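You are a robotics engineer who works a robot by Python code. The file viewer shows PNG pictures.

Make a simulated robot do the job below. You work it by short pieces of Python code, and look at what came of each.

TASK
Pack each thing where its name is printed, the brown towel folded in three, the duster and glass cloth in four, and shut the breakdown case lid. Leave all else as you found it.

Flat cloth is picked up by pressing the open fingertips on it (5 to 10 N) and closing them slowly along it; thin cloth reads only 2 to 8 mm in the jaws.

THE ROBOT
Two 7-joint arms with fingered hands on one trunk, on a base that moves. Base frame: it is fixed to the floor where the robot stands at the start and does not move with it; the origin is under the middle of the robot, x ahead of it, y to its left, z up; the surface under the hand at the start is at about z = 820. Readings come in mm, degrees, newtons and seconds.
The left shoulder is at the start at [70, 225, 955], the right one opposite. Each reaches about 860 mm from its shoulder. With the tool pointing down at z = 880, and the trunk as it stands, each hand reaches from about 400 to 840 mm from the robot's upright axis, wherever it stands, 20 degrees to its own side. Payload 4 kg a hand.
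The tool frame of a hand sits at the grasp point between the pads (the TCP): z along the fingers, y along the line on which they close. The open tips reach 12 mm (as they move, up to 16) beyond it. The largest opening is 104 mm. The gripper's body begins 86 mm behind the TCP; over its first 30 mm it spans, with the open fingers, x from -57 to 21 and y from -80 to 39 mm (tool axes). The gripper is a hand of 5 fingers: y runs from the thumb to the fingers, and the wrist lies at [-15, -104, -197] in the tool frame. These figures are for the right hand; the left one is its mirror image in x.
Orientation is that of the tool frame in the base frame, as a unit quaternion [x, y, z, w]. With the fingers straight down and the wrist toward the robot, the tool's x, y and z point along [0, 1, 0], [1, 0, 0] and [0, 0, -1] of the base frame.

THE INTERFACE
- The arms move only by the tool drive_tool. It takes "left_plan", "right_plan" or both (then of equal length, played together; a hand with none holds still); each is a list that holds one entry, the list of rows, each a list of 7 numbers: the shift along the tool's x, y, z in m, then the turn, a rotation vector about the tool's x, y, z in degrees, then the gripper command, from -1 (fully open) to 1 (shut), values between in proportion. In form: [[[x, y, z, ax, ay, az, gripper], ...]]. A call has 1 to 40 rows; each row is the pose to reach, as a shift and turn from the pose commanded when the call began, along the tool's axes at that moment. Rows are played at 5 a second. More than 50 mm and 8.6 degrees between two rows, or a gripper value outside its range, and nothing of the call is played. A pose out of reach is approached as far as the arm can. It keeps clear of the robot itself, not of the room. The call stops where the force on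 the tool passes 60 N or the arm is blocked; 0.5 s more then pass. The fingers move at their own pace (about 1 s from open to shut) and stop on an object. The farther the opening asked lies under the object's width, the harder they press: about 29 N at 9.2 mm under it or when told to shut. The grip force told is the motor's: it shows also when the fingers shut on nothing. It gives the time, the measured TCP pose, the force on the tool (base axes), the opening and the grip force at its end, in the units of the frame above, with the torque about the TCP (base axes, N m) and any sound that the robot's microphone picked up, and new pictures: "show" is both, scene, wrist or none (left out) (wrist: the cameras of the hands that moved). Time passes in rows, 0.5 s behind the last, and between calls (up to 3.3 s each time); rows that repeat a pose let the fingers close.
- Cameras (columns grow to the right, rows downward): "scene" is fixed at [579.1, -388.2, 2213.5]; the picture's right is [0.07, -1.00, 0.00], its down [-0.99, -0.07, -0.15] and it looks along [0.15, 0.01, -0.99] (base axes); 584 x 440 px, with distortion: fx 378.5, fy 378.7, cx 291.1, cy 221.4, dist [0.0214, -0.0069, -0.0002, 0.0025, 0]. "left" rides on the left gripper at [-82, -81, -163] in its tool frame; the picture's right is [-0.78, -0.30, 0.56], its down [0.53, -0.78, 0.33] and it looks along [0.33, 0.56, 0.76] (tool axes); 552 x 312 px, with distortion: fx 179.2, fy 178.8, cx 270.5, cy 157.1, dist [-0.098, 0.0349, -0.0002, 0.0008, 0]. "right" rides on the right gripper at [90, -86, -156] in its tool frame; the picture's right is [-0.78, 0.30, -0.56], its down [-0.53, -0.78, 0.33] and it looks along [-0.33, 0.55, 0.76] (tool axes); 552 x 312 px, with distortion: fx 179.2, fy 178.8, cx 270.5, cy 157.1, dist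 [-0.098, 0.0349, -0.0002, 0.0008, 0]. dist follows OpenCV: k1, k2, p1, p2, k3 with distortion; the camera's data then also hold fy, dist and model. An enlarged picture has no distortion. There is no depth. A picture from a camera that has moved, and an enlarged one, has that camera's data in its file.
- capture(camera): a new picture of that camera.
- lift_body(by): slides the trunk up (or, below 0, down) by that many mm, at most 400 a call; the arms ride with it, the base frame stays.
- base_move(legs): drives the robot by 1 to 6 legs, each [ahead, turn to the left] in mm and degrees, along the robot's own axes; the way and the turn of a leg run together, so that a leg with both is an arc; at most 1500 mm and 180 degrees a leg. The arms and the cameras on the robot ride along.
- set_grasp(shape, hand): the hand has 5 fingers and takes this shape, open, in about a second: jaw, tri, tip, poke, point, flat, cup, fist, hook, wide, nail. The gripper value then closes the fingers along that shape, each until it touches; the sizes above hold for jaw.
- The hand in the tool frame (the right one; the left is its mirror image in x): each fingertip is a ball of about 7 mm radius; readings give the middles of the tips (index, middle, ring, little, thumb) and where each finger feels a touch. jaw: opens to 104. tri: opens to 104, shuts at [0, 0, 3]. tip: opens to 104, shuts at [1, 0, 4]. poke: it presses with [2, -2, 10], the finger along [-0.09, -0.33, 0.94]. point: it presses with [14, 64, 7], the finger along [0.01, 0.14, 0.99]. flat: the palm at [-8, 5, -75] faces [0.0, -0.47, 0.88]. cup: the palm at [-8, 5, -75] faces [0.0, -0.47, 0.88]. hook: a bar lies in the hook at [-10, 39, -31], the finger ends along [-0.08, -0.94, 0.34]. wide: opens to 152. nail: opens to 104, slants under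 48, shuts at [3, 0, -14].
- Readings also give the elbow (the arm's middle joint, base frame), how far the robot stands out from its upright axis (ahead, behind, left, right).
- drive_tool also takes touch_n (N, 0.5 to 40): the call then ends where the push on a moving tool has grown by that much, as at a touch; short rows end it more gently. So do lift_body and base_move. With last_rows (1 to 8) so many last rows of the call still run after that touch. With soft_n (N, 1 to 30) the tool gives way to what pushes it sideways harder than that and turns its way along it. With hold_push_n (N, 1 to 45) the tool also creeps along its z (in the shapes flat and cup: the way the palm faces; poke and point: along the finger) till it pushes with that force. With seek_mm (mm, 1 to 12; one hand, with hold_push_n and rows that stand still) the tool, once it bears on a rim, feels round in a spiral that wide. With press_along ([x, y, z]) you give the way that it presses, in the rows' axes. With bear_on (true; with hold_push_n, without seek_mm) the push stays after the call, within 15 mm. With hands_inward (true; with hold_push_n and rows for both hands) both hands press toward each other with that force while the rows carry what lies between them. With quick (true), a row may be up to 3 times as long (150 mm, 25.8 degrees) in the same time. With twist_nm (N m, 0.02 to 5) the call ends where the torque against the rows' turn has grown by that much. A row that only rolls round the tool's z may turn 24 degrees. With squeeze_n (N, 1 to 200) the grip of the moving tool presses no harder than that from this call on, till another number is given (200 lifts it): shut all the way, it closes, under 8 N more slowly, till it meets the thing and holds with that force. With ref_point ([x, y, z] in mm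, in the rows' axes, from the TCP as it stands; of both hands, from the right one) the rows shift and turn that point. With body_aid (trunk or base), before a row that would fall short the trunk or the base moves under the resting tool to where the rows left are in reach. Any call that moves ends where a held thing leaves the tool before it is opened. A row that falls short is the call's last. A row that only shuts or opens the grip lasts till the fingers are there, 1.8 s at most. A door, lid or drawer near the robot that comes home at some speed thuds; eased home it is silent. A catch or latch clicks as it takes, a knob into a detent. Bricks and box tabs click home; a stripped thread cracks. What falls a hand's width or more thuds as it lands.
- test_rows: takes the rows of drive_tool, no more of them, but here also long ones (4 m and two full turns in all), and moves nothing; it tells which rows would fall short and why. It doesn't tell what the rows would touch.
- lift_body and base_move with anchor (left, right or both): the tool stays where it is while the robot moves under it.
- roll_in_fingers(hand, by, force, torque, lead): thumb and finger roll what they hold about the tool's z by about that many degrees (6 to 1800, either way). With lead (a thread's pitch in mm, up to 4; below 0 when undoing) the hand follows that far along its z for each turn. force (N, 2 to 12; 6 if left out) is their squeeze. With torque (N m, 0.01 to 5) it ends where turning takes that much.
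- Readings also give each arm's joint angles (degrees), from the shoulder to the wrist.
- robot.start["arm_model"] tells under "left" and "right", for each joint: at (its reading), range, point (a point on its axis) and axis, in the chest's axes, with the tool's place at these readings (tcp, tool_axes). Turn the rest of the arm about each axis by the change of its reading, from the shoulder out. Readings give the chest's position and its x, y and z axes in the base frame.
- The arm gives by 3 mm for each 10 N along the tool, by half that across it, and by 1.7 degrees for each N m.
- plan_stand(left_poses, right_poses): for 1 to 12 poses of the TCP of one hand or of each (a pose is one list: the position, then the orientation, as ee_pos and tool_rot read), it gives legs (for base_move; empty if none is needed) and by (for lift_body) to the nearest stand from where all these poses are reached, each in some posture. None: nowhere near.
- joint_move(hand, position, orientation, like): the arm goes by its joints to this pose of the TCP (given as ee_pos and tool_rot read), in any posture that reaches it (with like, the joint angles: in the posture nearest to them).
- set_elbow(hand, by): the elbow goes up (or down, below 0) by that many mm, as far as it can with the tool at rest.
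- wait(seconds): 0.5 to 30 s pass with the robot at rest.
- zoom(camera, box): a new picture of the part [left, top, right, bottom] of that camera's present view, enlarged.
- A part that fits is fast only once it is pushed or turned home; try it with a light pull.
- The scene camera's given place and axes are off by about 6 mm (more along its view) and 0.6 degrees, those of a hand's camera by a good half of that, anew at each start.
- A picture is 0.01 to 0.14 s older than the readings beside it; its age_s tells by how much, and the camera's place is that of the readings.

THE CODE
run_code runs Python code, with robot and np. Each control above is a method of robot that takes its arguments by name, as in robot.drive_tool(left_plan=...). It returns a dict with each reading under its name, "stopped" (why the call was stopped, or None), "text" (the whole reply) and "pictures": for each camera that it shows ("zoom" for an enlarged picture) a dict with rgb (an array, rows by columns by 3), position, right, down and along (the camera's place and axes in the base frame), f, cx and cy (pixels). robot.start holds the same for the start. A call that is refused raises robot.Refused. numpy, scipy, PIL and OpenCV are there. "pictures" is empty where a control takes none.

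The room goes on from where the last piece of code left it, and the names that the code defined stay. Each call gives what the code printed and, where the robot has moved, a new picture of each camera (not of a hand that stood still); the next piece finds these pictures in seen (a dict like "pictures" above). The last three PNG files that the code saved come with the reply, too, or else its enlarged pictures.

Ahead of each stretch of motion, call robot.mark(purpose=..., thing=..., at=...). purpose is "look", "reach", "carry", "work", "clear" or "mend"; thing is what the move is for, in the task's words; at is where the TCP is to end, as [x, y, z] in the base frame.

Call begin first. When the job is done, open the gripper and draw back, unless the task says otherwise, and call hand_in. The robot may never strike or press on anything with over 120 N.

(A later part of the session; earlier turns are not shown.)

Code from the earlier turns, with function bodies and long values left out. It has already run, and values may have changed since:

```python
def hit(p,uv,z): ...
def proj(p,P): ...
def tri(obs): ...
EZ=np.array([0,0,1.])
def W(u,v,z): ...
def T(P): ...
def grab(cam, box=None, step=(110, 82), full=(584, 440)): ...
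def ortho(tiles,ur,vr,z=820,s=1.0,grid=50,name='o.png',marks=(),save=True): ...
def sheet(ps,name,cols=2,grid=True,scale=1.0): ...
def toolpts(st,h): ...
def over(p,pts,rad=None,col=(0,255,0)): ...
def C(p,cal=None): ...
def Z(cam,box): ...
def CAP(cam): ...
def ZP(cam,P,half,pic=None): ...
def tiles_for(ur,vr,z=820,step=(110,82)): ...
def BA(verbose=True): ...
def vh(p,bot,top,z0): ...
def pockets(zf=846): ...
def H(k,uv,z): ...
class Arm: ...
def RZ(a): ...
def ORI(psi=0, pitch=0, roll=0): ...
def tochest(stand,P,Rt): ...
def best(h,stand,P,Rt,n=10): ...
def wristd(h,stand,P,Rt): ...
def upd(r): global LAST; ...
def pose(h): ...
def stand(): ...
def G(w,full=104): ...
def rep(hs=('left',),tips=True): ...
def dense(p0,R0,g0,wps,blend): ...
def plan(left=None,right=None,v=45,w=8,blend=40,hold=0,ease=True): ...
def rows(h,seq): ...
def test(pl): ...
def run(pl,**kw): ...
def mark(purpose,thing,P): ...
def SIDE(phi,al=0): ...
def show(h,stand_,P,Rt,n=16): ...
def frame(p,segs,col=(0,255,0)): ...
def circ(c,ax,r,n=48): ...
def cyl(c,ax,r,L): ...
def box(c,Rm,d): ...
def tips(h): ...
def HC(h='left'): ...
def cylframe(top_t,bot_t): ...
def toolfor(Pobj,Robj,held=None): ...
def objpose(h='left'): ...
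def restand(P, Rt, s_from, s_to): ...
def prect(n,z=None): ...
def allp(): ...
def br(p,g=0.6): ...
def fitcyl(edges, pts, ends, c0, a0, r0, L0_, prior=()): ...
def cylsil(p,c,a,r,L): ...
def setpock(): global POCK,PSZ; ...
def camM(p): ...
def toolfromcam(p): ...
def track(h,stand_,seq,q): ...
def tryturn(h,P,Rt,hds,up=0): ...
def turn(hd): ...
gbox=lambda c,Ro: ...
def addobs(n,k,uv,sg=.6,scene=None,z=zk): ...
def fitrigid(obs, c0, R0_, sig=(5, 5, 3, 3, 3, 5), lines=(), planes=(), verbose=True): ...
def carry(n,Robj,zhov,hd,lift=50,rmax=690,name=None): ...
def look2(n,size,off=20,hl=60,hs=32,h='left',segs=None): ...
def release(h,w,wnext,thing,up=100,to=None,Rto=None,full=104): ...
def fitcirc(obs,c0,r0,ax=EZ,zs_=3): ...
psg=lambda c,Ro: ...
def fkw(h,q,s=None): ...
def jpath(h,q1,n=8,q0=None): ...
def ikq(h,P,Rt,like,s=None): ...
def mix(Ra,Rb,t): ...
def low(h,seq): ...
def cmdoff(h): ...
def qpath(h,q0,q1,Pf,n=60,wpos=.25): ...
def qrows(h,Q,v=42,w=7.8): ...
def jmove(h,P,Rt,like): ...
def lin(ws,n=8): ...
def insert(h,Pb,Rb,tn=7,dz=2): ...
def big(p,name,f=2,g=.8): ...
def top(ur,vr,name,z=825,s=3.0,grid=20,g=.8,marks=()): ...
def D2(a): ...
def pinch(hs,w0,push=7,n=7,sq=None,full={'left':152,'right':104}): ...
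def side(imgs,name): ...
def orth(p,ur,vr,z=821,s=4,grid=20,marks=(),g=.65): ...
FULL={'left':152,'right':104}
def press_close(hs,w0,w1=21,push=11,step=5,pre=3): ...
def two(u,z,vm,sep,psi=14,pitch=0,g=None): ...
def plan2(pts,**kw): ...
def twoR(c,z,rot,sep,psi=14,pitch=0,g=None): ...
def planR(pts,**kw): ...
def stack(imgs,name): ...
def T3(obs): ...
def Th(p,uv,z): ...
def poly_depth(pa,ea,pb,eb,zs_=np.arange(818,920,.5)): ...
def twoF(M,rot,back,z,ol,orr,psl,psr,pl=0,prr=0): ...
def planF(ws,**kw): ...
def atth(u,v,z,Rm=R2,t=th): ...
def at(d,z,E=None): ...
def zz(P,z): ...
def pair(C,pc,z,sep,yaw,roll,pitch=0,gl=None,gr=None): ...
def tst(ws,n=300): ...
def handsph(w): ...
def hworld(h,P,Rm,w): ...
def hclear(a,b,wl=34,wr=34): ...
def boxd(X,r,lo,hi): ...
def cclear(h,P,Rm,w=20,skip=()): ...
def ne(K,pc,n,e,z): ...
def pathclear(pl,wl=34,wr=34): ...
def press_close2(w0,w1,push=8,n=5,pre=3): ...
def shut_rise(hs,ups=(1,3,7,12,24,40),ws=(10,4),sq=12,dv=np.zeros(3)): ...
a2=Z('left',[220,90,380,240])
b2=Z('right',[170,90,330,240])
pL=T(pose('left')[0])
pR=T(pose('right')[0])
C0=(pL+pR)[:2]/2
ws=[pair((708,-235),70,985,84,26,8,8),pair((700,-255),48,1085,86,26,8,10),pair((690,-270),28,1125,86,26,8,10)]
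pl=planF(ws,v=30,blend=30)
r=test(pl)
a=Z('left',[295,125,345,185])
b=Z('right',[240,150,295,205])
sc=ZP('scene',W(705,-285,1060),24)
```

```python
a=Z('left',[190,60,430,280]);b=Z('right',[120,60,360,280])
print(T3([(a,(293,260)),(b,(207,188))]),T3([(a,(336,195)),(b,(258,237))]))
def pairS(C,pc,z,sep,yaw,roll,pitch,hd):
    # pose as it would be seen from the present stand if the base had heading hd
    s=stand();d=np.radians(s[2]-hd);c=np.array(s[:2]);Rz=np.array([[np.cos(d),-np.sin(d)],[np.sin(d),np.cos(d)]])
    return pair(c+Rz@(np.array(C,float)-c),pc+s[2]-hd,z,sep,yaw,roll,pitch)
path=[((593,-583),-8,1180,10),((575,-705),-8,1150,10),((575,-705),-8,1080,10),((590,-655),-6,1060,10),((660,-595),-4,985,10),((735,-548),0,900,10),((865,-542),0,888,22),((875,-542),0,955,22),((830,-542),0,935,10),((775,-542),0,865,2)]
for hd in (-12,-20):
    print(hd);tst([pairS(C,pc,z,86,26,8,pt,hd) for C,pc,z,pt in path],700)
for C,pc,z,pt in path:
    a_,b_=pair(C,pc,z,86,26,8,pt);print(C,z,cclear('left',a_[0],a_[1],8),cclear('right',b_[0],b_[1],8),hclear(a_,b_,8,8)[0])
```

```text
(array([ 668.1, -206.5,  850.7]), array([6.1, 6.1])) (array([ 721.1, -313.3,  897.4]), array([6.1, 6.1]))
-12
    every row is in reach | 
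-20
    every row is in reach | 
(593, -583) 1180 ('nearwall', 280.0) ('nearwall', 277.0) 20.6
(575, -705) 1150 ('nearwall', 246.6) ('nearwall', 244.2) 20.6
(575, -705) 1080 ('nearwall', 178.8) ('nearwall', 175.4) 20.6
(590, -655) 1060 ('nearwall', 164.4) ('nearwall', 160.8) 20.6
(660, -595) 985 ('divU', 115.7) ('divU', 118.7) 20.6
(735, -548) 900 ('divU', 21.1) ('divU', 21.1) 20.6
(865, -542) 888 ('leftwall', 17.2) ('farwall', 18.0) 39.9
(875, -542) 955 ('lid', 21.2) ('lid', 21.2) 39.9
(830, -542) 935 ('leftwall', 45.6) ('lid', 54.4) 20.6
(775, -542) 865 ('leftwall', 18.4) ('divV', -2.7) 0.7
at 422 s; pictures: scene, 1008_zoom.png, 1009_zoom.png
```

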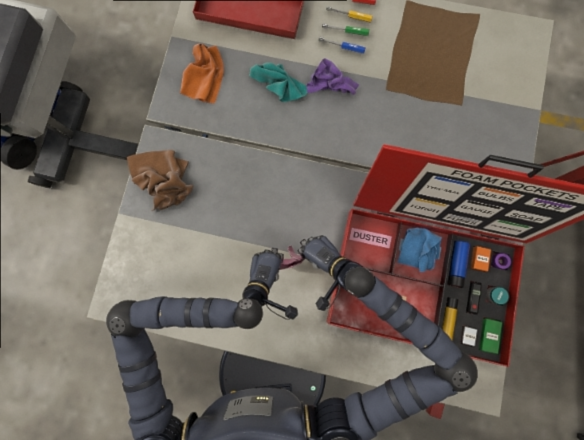

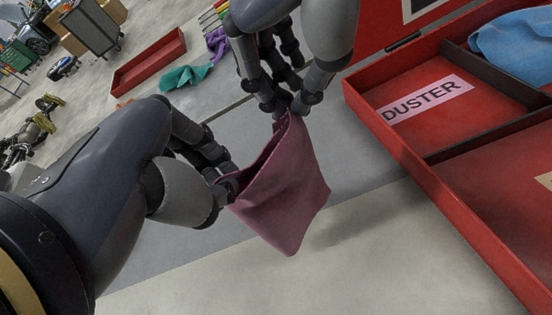

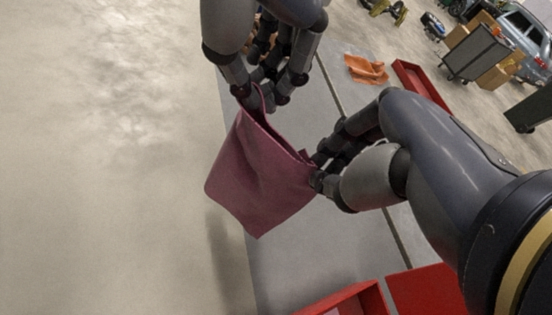

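```python
mark('carry','duster',W(660,-600,1180))
pl=planF([pair((700,-272),26,1182,86,26,8,10)],v=30)
r=test(pl);assert 'every row' in r['text'];run(pl)
turn(-15)
rep(['left','right'],False)
ws=[pair((580,-700),-8,1160,86,26,8,10),pair((572,-705),-8,1082,86,26,8,10),pair((580,-660),-8,1068,86,26,8,10),pair((625,-612),-8,1015,86,26,8,10),pair((680,-570),-6,950,86,26,8,10)]
mark('carry','duster',ws[-1][1][0])
pl=planF(ws,v=[32,24,20,22,22],blend=14)
r=test(pl);assert 'every row' in r['text'] and pathclear(pl,8,8)[0]>3
run(pl)
rep(['left','right'],True)
a=Z('left',[190,60,500,312]);b=Z('right',[80,60,390,312])
big(a,'o1.png',2,0.6);big(b,'o2.png',2,0.6)
sc=ZP('scene',W(640,-620,850),65);big(sc,'o3.png',2,0.8)
```

```text
3 rows: every row is in reach
left fingertips at the last pose, as now bent (base frame): [[643.0, -347.0, 1181.0], [645.0, -331.0, 1179.0], [643.0, -314.0, 1179.0], [646.0, -298.0, 1189.0], [630.0, -339.0, 1181.0]]
right fingertips at the last pose, as now bent (base frame): [[662.0, -411.0, 1181.0], [673.0, -423.0, 1178.0], [681.0, -440.0, 1179.0], [691.0, -453.0, 1189.0], [655.0, -426.0, 1179.0]]
t 425.7 stopped: None stand [160.5, -279.1, -14.8, 1184.8]
left uvz [ 622.8 -521.9 1182.1] psi -33.0 z [0.07, -0.21, -0.98] F [ 0.2 -3.4  2.1] w 5.3 gf 14.5 q [106, 11, -77, 99, 66, -81, 74] elb [600.0, -119.0, 1278.0]
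right uvz [ 612.7 -607.1 1182.3] psi 19.2 z [0.12, 0.19, -0.98] F [-0.3  1.1 -0.7] w 2.5 gf 6.6 q [129, 63, -108, 108, 110, -54, 13] elb [226.0, -823.0, 1286.0]
20 rows: every row is in reach
left fingertips at the last pose, as now bent (base frame): [[594.0, -641.0, 949.0], [604.0, -629.0, 947.0], [611.0, -614.0, 947.0], [623.0, -601.0, 957.0], [587.0, -628.0, 948.0]]
right fingertips at the last pose, as now bent (base frame): [[576.0, -705.0, 949.0], [579.0, -722.0, 946.0], [576.0, -740.0, 947.0], [579.0, -756.0, 957.0], [562.0, -714.0, 947.0]]
t 431.1 stopped: None stand [160.7, -278.7, -14.8, 1184.0]
left uvz [ 685.  -527.3  949.5] psi -32.0 z [0.07, -0.21, -0.97] F [ 0.1 -2.6  1.7] w 5.3 gf 13.9 q [91, 12, -102, 95, 43, -58, 87] elb [615.0, -115.0, 1186.0]
   tips [[-4.9, 8.7, 4.2], [11.1, 9.1, 2.5], [26.9, 3.6, -0.8], [42.0, 5.6, -12.3], [0.2, -5.3, 1.1]]
right uvz [ 675.2 -612.5  950. ] psi 19.8 z [0.11, 0.19, -0.98] F [-1.1  1.9 -0.2] w 2.5 gf 6.0 q [104, 56, -119, 102, 95, -24, 10] elb [293.0, -818.0, 1222.0]
   tips [[6.0, 8.9, 3.9], [-10.6, 9.5, 3.7], [-28.0, 1.9, -0.4], [-42.6, 3.8, -11.4], [-0.2, -5.5, 2.5]]
    left joints allow a turn about the tool's z of [40.0, -110.0]
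    right joints allow a turn about the tool's z of [0.0, 0.0]
Traceback (most recent call last):
  File "code185", line 12, in <module>
    a=Z('left',[190,60,500,312]);b=Z('right',[80,60,390,312])
  File "code11", line 16, in Z
    p=dict(robot.zoom(camera=cam,box=[int(b) for b in box])['pictures']['zoom']);p['cam']=cam;return C(p)
                                                                                                     ~^^^
TypeError: 'tuple' object is not callable
at 431 s; pictures: scene, right, left, 1018_zoom.png
```

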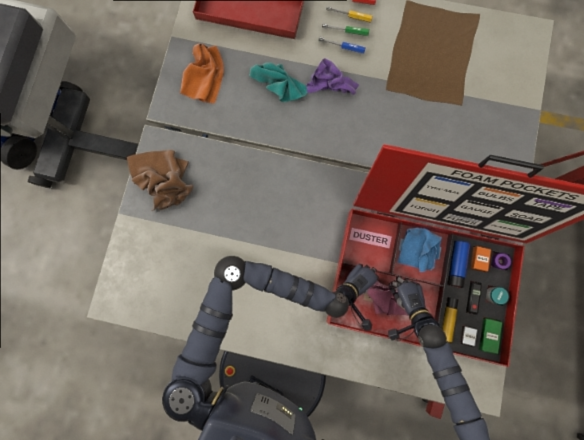

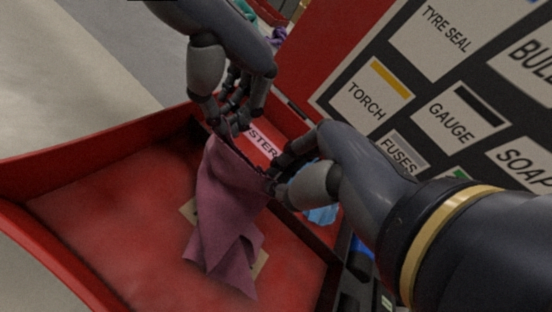

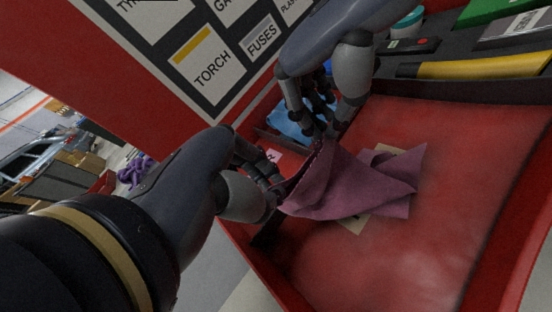

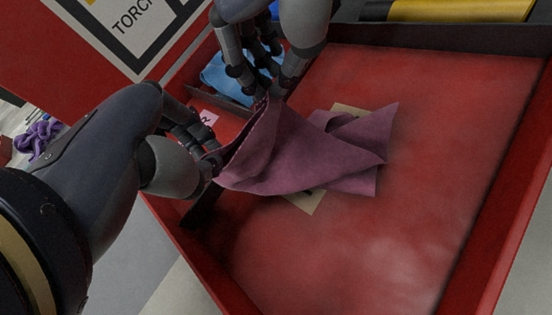

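```python
import linecache,re
found=[]
for k in list(linecache.cache):
    if str(k).startswith('code'):
        src=''.join(linecache.getlines(k))
        for m in re.finditer(r'^def C\(.*?(?=^\S)',src+'\nX',flags=re.S|re.M): found.append((k,m.group(0)))
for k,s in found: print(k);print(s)
```

```text
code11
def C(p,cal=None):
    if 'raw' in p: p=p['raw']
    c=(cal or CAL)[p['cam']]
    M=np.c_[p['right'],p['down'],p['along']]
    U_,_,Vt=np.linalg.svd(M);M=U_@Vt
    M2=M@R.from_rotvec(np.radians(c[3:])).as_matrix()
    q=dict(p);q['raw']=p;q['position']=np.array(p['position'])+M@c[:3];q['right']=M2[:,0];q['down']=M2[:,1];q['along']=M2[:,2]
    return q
at 431 s; pictures: none, as the robot has not moved
```

```python
exec(found[-1][1]);C_keep=C
a=Z('left',[260,110,450,260]);b=Z('right',[150,120,320,312])
big(a,'o1.png',2,0.55);big(b,'o2.png',2,0.55)
sc=ZP('scene',W(640,-620,850),50);big(sc,'o3.png',2,0.7)
```

```text
at 431 s; pictures: o1.png, o2.png, o3.png
```

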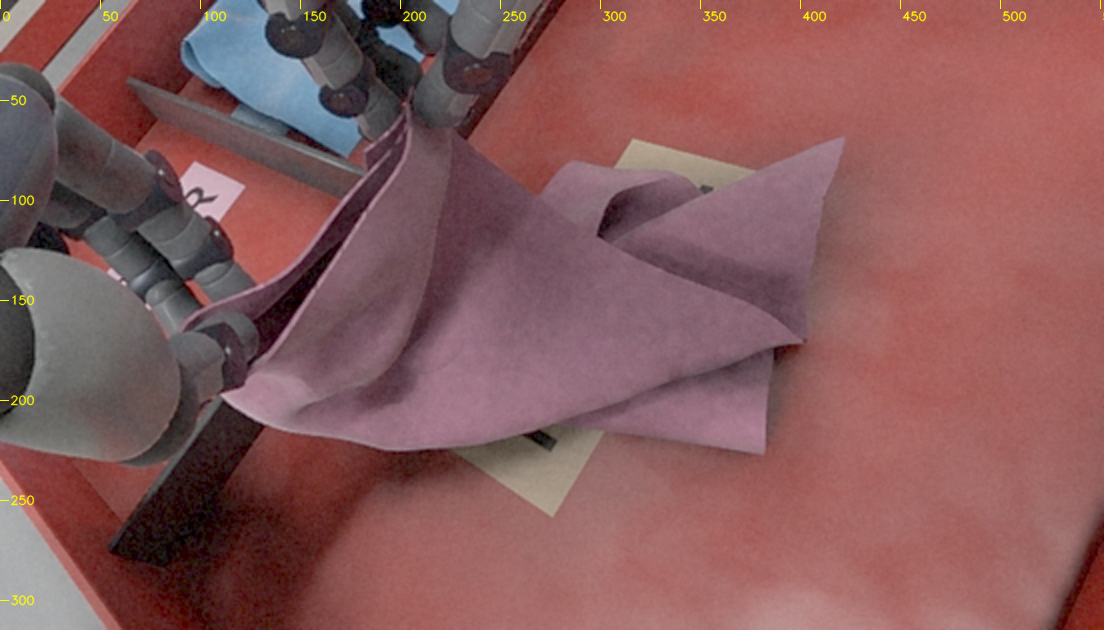

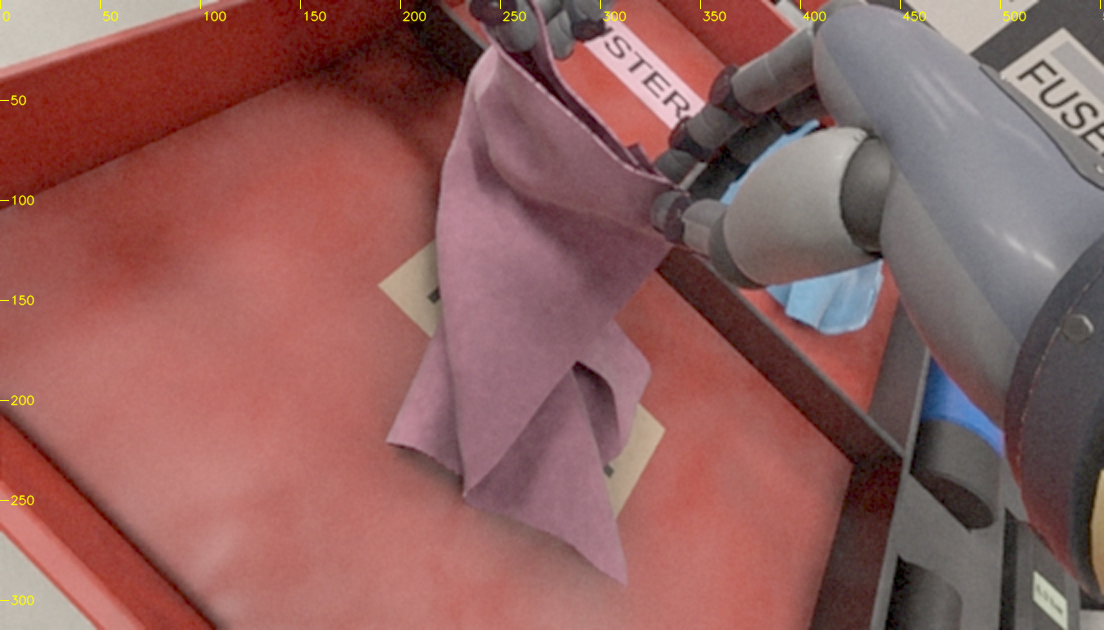

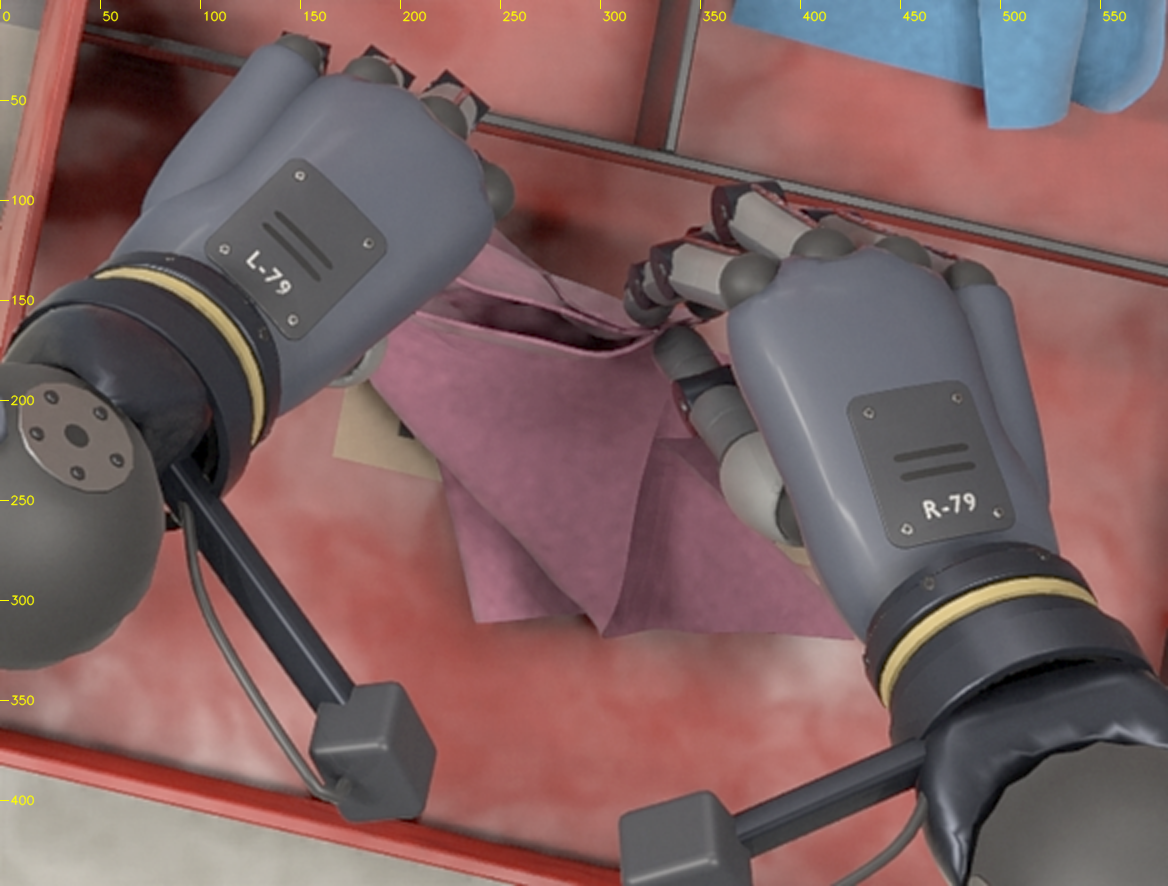

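```python
ws=[pair((690,-620),0,965,86,26,8,10),pair((740,-625),3,925,86,26,8,10),pair((790,-612),8,900,86,26,8,12)]
mark('mend','duster',ws[-1][1][0])
pl=planF(ws,v=22,blend=20)
r=test(pl);assert 'every row' in r['text'] and pathclear(pl,8,8)[0]>3
print(min((cclear(h,s[0],s[1],8)[1],h) for h in pl for s in pl[h]))
run(pl)
rep(['left','right'],True)
a=Z('left',[260,90,552,312]);b=Z('right',[60,100,360,312])
big(a,'o1.png',2,0.55);big(b,'o2.png',2,0.55)
sc=ZP('scene',W(660,-620,850),55);big(sc,'o3.png',2,0.7)
```

```text
10 rows: every row is in reach
left fingertips at the last pose, as now bent (base frame): [[687.0, -698.0, 899.0], [694.0, -683.0, 898.0], [698.0, -667.0, 898.0], [705.0, -652.0, 908.0], [677.0, -686.0, 899.0]]
right fingertips at the last pose, as now bent (base frame): [[686.0, -764.0, 899.0], [694.0, -779.0, 897.0], [695.0, -798.0, 897.0], [701.0, -813.0, 907.0], [675.0, -776.0, 897.0]]
(30.1, 'right')
t 433.7 stopped: None stand [160.7, -278.7, -14.8, 1185.6]
left uvz [ 783.8 -569.2  900.2] psi -17.9 z [0.15, -0.19, -0.97] F [ 0.5 -2.8  0.6] w 5.3 gf 13.8 q [82, -2, -100, 63, 38, -55, 86] elb [593.0, -191.0, 1137.0]
   tips [[-6.2, 8.7, 3.4], [11.1, 9.1, 2.5], [26.9, 3.6, -0.8], [42.0, 5.6, -12.3], [-1.4, -5.2, 0.3]]
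right uvz [ 796.1 -654.2  900. ] psi 34.2 z [0.09, 0.23, -0.97] F [-0.2  0.7  0.7] w 0.3 gf 6.4 q [79, 34, -92, 48, 134, -47, -55] elb [399.0, -746.0, 1132.0]
   tips [[5.5, 9.2, 4.3], [-11.0, 7.3, 4.0], [-27.5, 0.6, 0.2], [-41.1, 3.2, -11.8], [0.3, -7.3, 2.6]]
    left joints allow a turn about the tool's z of [40.0, -40.0]
    right joints allow a turn about the tool's z of [30.0, -20.0]
at 434 s; pictures: scene, right, left, o1.png, o2.png, o3.png
```

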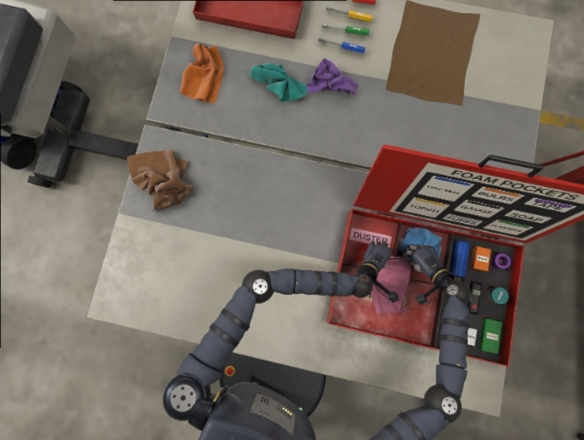

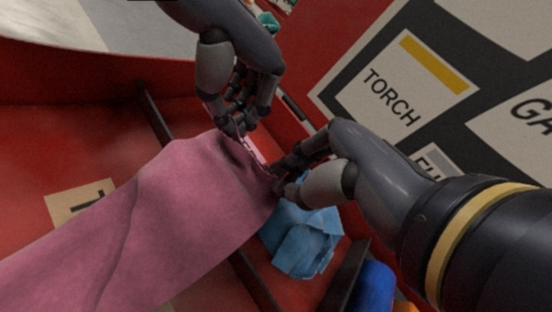

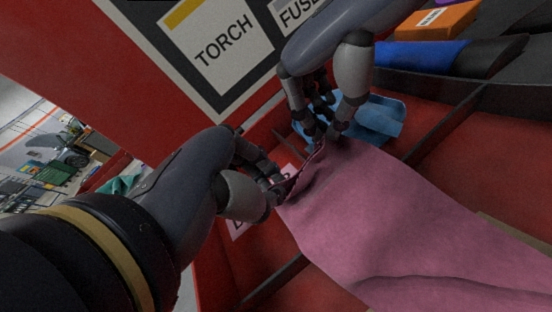

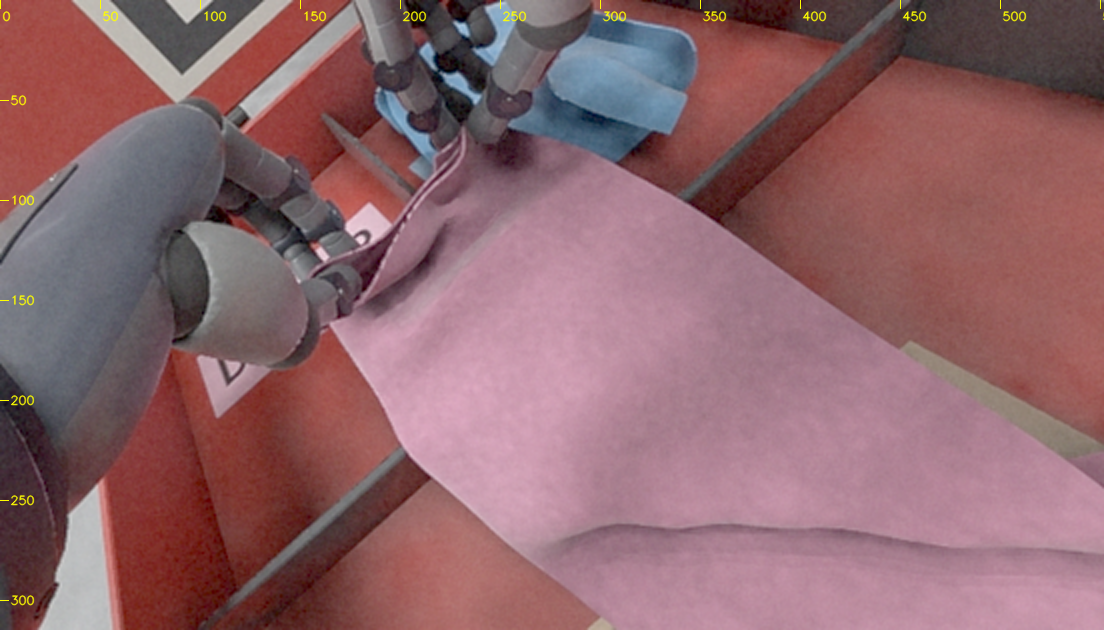

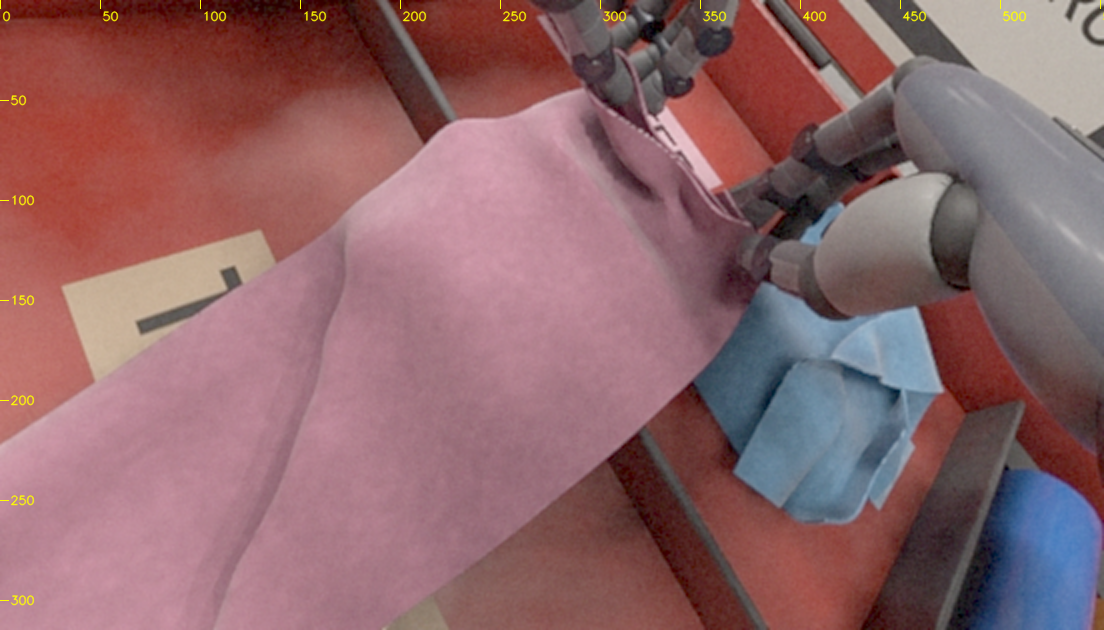

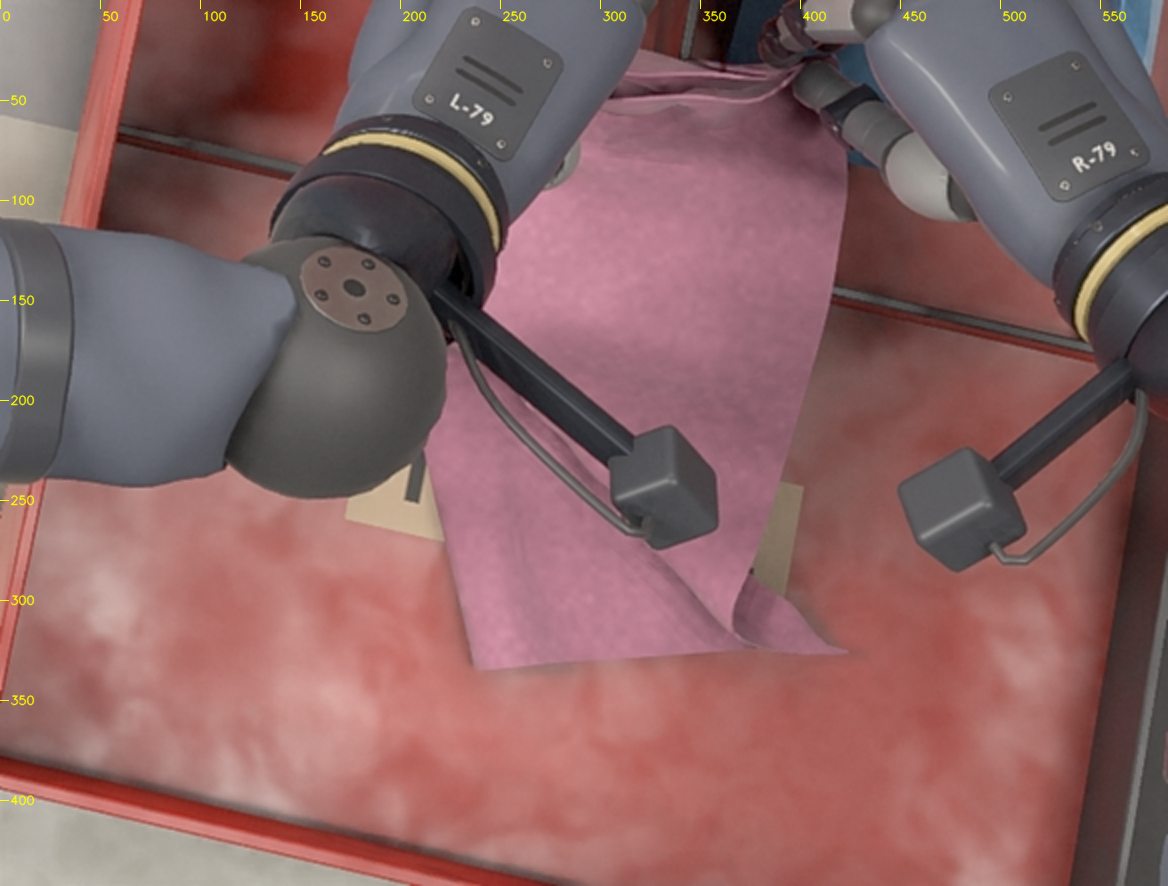

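```python
o=top((480,960),(-860,-400),'t1.png',z=850,s=2.2)
a=HC('left');b=HC('right')
big(a,'l.png',2,.8);big(b,'r.png',2,.8)
rep(('left','right'))
```

```text
t 433.7 stopped: None stand [160.7, -278.7, -14.8, 1185.6]
left uvz [ 783.8 -569.2  900.2] psi -17.9 z [0.15, -0.19, -0.97] F [ 0.5 -2.8  0.6] w 5.3 gf 13.8 q [82, -2, -100, 63, 38, -55, 86] elb [593.0, -191.0, 1137.0]
   tips [[-6.2, 8.7, 3.4], [11.1, 9.1, 2.5], [26.9, 3.6, -0.8], [42.0, 5.6, -12.3], [-1.4, -5.2, 0.3]]
right uvz [ 796.1 -654.2  900. ] psi 34.2 z [0.09, 0.23, -0.97] F [-0.2  0.7  0.7] w 0.3 gf 6.4 q [79, 34, -92, 48, 134, -47, -55] elb [399.0, -746.0, 1132.0]
   tips [[5.5, 9.2, 4.3], [-11.0, 7.3, 4.0], [-27.5, 0.6, 0.2], [-41.1, 3.2, -11.8], [0.3, -7.3, 2.6]]
    left joints allow a turn about the tool's z of [40.0, -40.0]
    right joints allow a turn about the tool's z of [30.0, -20.0]
at 434 s; pictures: t1.png, l.png, r.png
```

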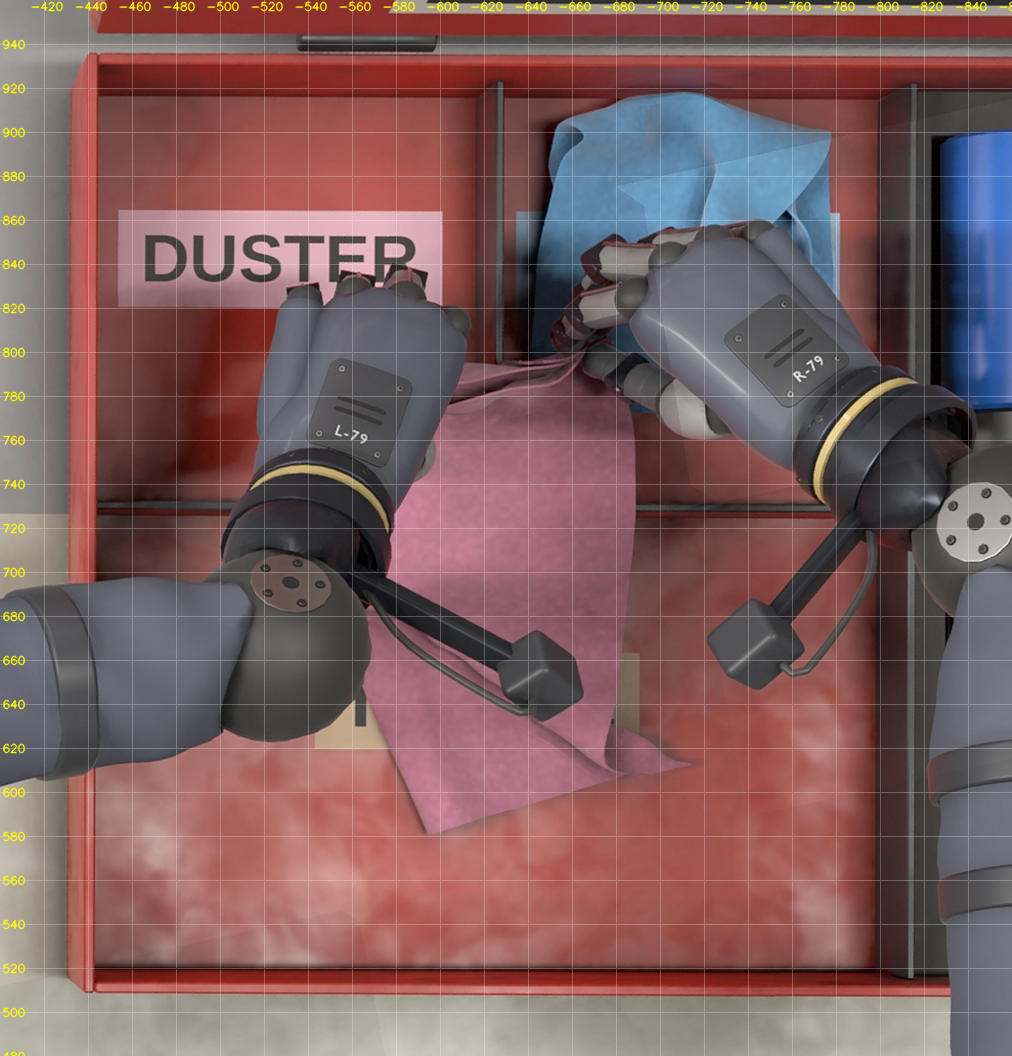

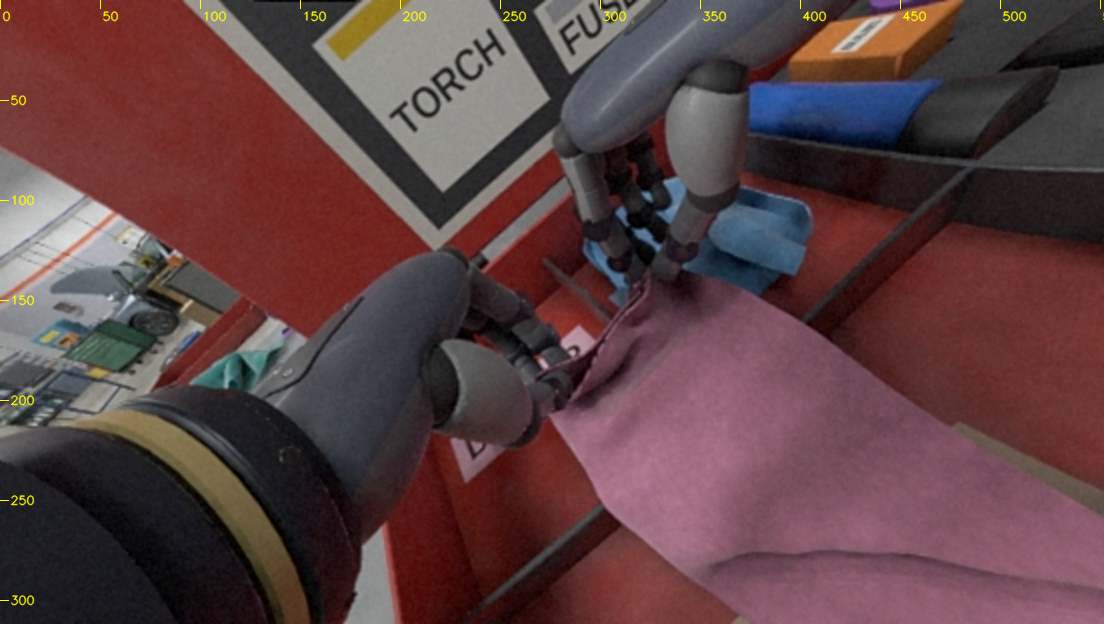

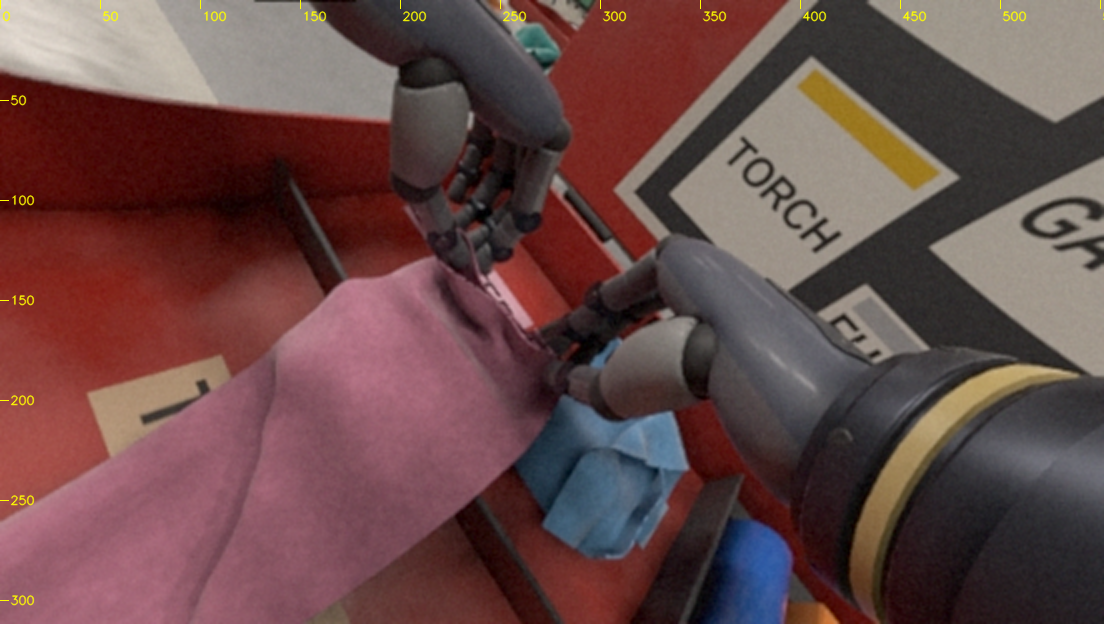

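```python
V0=-540
ws=[pair((745,-606),6,975,84,26,8,8),pair((670,-585),3,1075,84,25,8,2),pair((600,-548),0,1112,84,24,8,0),pair((585,V0),0,1112,84,24,8,0)]
pl=planF(ws,v=32);print(len(pl['left']),pathclear(pl,5,2));r=test(pl)
for nm,w in [('touch',pair((585,V0),0,1086,84,24,8,0)),('div',pair((770,V0),0,900,84,24,8,10)),('far',pair((865,V0),0,890,84,24,8,22)),('up',pair((882,V0),0,1005,84,24,8,22)),('dn',pair((875,V0),0,955,84,24,8,22)),('b1',pair((830,V0),0,935,84,24,8,15)),('end',pair((775,V0),0,866,84,24,8,5))]:
    print(nm,hclear(w[0],w[1],5,2),cclear('left',w[0][0],w[0][1],5),cclear('right',w[1][0],w[1][1],2));tst([w],200)
```

```text
12 (np.float64(-14.1), 10)
12 rows: every row is in reach
left fingertips at the last pose, as now bent (base frame): [[501.0, -595.0, 1109.0], [510.0, -580.0, 1108.0], [515.0, -564.0, 1108.0], [526.0, -551.0, 1118.0], [492.0, -583.0, 1111.0]]
right fingertips at the last pose, as now bent (base frame): [[490.0, -660.0, 1108.0], [494.0, -677.0, 1106.0], [491.0, -695.0, 1108.0], [497.0, -710.0, 1118.0], [476.0, -670.0, 1110.0]]
touch (np.float64(-14.1), 32, 32) ('leftwall', 182.1) ('nearwall', 188.0)
    every row is in reach | 
div (np.float64(9.3), 32, 32) ('leftwall', 18.1) ('divV', 27.8)
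    every row is in reach | 
far (np.float64(33.4), 32, 32) ('leftwall', 14.9) ('divV', 21.0)
    every row is in reach | 
up (np.float64(33.4), 32, 32) ('lid', 26.2) ('lid', 27.3)
    every row is in reach | 
dn (np.float64(33.4), 32, 32) ('lid', 23.5) ('lid', 24.6)
    every row is in reach | 
b1 (np.float64(19.9), 32, 32) ('leftwall', 44.7) ('lid', 61.5)
    every row is in reach | 
end (np.float64(-2.1), 32, 32) ('leftwall', 15.6) ('divV', -1.3)
    every row is in reach |
at 434 s; pictures: scene
```

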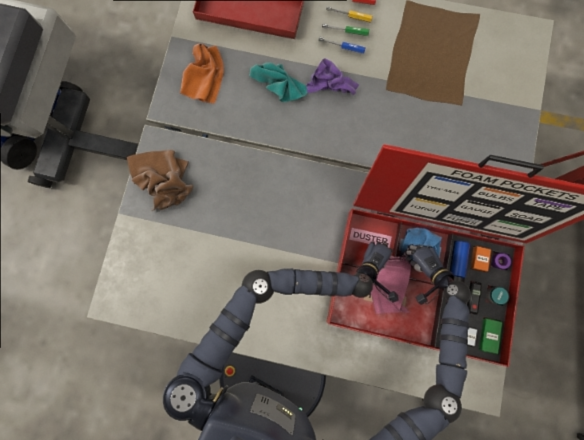

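```python
ws=[pair((745,-606),6,975,84,26,8,12),pair((670,-585),3,1075,84,26,8,12),pair((600,-548),0,1112,84,26,8,12),pair((585,V0),0,1112,84,26,8,12)]
pl=planF(ws,v=32);print(len(pl['left']),pathclear(pl,5,2));r=test(pl)
for nm,w in [('touch',pair((585,V0),0,1086,84,26,8,12)),('mid',pair((680,V0),0,990,84,26,8,12)),('div',pair((770,V0),0,900,84,26,8,12)),('end',pair((770,V0+6),0,866,84,26,8,8))]:
    print(nm,hclear(w[0],w[1],5,2),cclear('left',w[0][0],w[0][1],5),cclear('right',w[1][0],w[1][1],2));tst([w],200)
```

```text
12 (np.float64(23.2), 9)
12 rows: every row is in reach
left fingertips at the last pose, as now bent (base frame): [[501.0, -595.0, 1111.0], [510.0, -581.0, 1110.0], [516.0, -565.0, 1109.0], [526.0, -552.0, 1119.0], [493.0, -583.0, 1110.0]]
right fingertips at the last pose, as now bent (base frame): [[491.0, -660.0, 1110.0], [495.0, -676.0, 1108.0], [493.0, -695.0, 1108.0], [497.0, -710.0, 1118.0], [477.0, -670.0, 1108.0]]
touch (np.float64(23.3), 32, 32) ('leftwall', 184.6) ('nearwall', 186.5)
    every row is in reach | 
mid (np.float64(23.3), 32, 32) ('leftwall', 92.6) ('divU', 116.8)
    every row is in reach | 
div (np.float64(23.3), 32, 32) ('leftwall', 19.0) ('divV', 28.4)
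    every row is in reach | 
end (np.float64(13.8), 32, 32) ('leftwall', 10.4) ('divV', 2.5)
    every row is in reach |
at 434 s; pictures: scene
```

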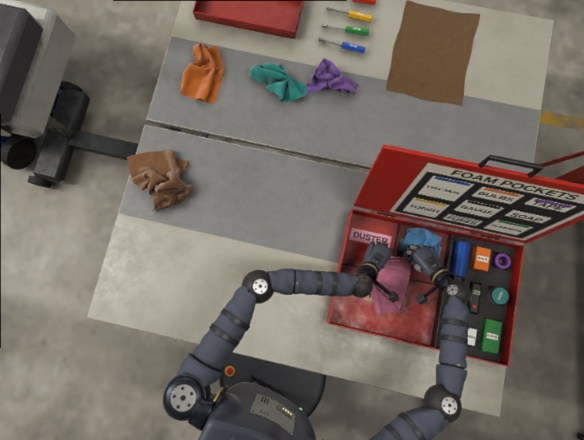

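```python
V0=-536
ws=[pair((745,-606),6,975,84,26,8,12),pair((670,-585),3,1075,84,26,8,12),pair((600,-545),0,1112,84,26,8,12),pair((585,V0),0,1112,84,26,8,12)]
pl=planF(ws,v=30)
mark('mend','duster',ws[-1][0][0]);r=run(pl)
rep(('left','right'))
a=HC('left');b=HC('right');big(a,'l.png',2,.8);big(b,'r.png',2,.8)
o=top((480,800),(-700,-400),'t1.png',z=950,s=2.5)
```

```text
t 437.2 stopped: None stand [161.0, -278.5, -14.8, 1184.8]
left uvz [ 584.8 -493.  1112.6] psi -25.9 z [0.12, -0.22, -0.97] F [ 0.5 -0.8  1.9] w 5.3 gf 13.8 q [104, 12, -85, 115, 56, -86, 95] elb [605.0, -110.0, 1265.0]
   tips [[-6.2, 8.7, 3.4], [11.1, 9.1, 2.5], [26.9, 3.6, -0.8], [42.0, 5.6, -12.3], [-1.4, -5.2, 0.3]]
right uvz [ 585.  -578.1 1111.1] psi 26.1 z [0.13, 0.21, -0.97] F [0.9 0.8 0.2] w 0.0 gf 6.0 q [120, 69, -107, 119, 104, -45, 10] elb [209.0, -836.0, 1248.0]
   tips [[7.1, 8.9, 5.5], [-10.7, 6.9, 4.3], [-27.9, 0.3, 0.4], [-42.3, 2.3, -11.4], [-0.5, -5.9, 2.7]]
    left joints allow a turn about the tool's z of [230.0, -100.0]
    right joints allow a turn about the tool's z of [180.0, -180.0]
at 439 s; pictures: scene, right, left, l.png, r.png, t1.png
```

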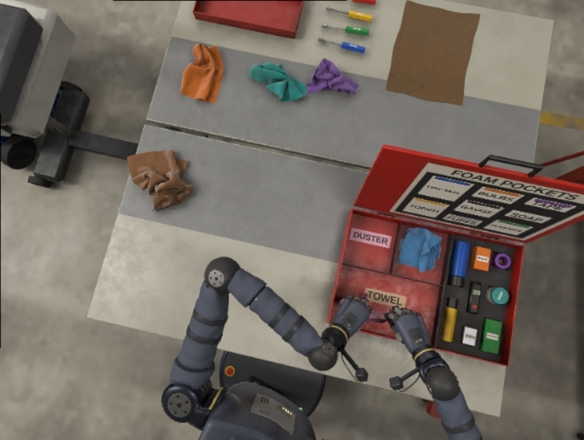

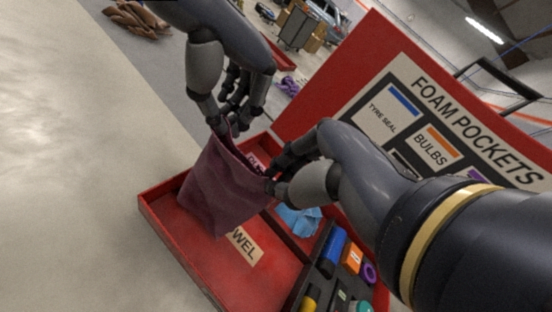

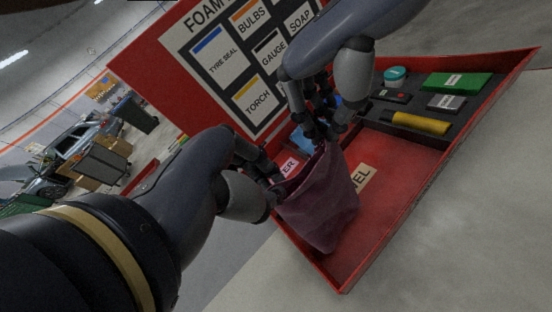

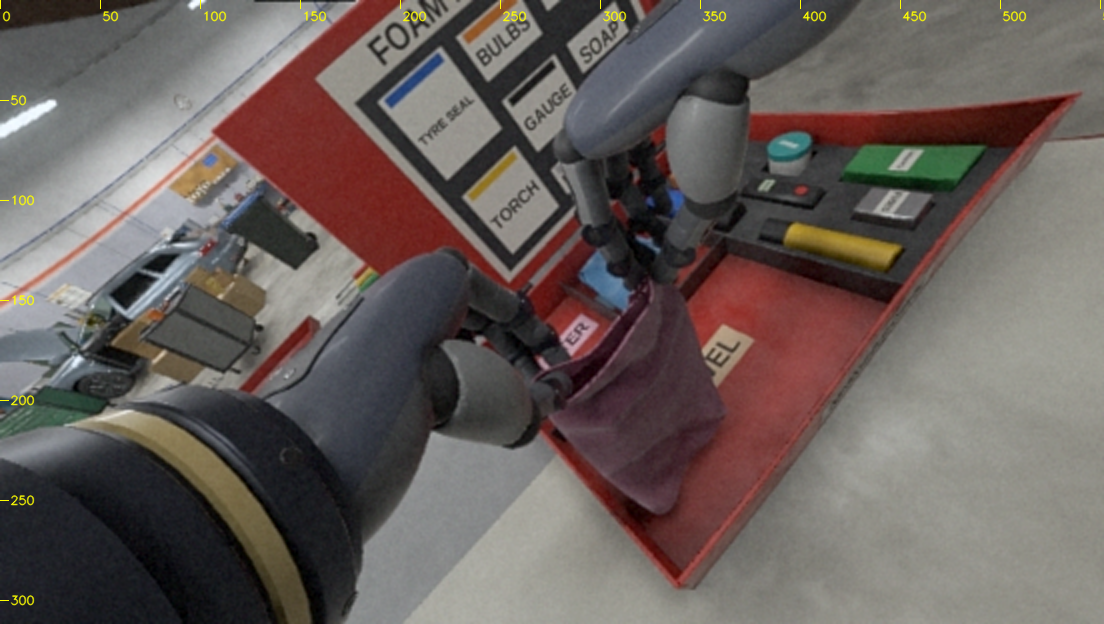

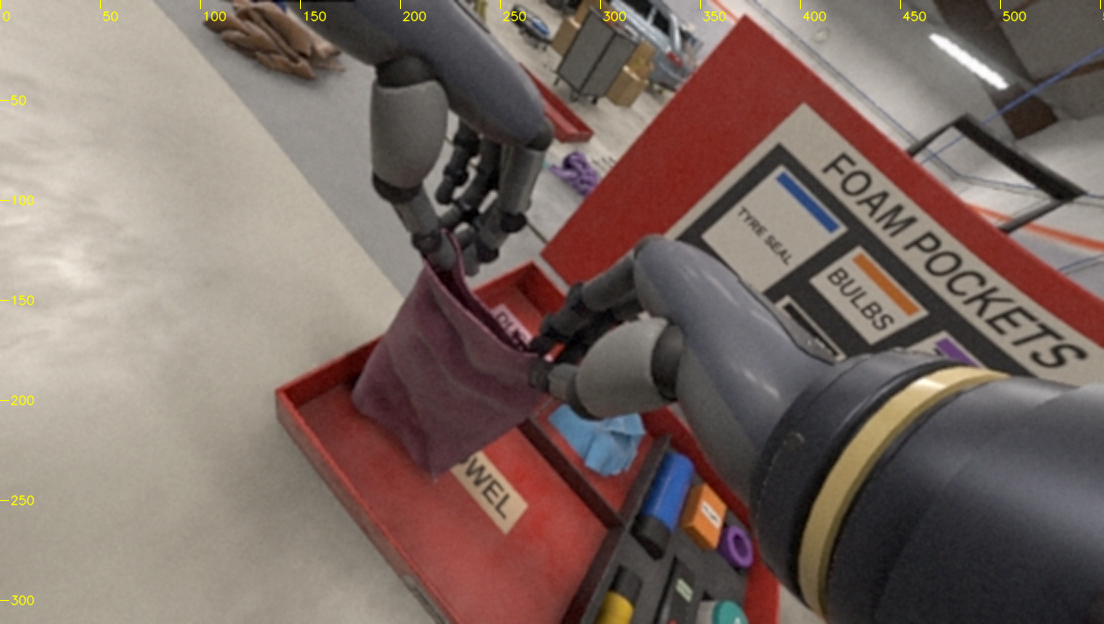

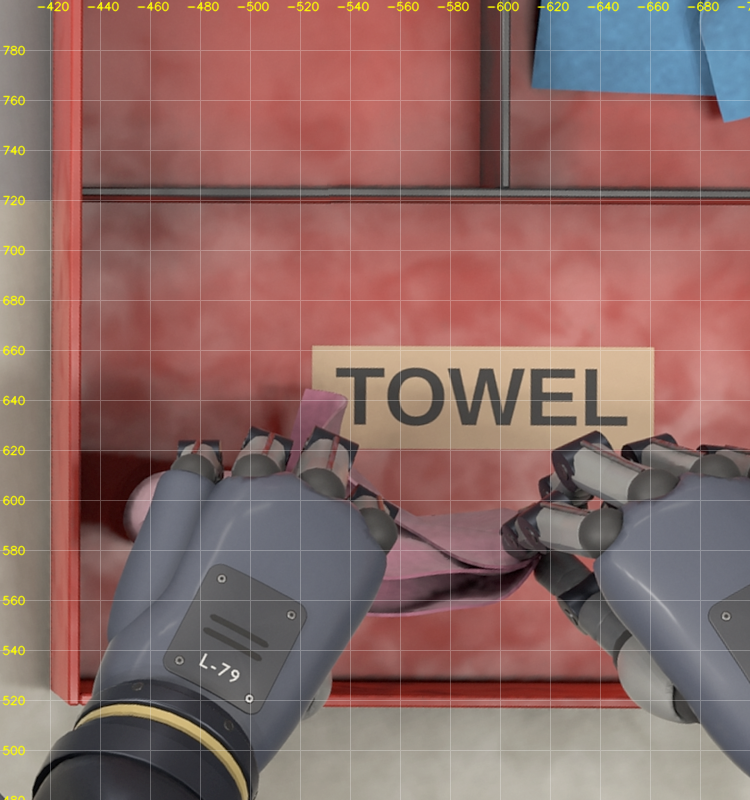

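```python
za=Z('left',[255,120,385,270]);zb=Z('right',[160,100,300,250])
from PIL import Image
def sv(p,n,g=.6):
    im=(255*(p['rgb']/255.)**g).astype(np.uint8);Image.fromarray(im).save(n)
sv(za,'l.png');sv(zb,'r.png')
zs=Z('scene',[335,285,425,345]);sv(zs,'s.png',.7)
print(za['rgb'].shape,zb['rgb'].shape)
```

```text
(315, 552, 3) (315, 552, 3)
at 439 s; pictures: l.png, r.png, s.png
```

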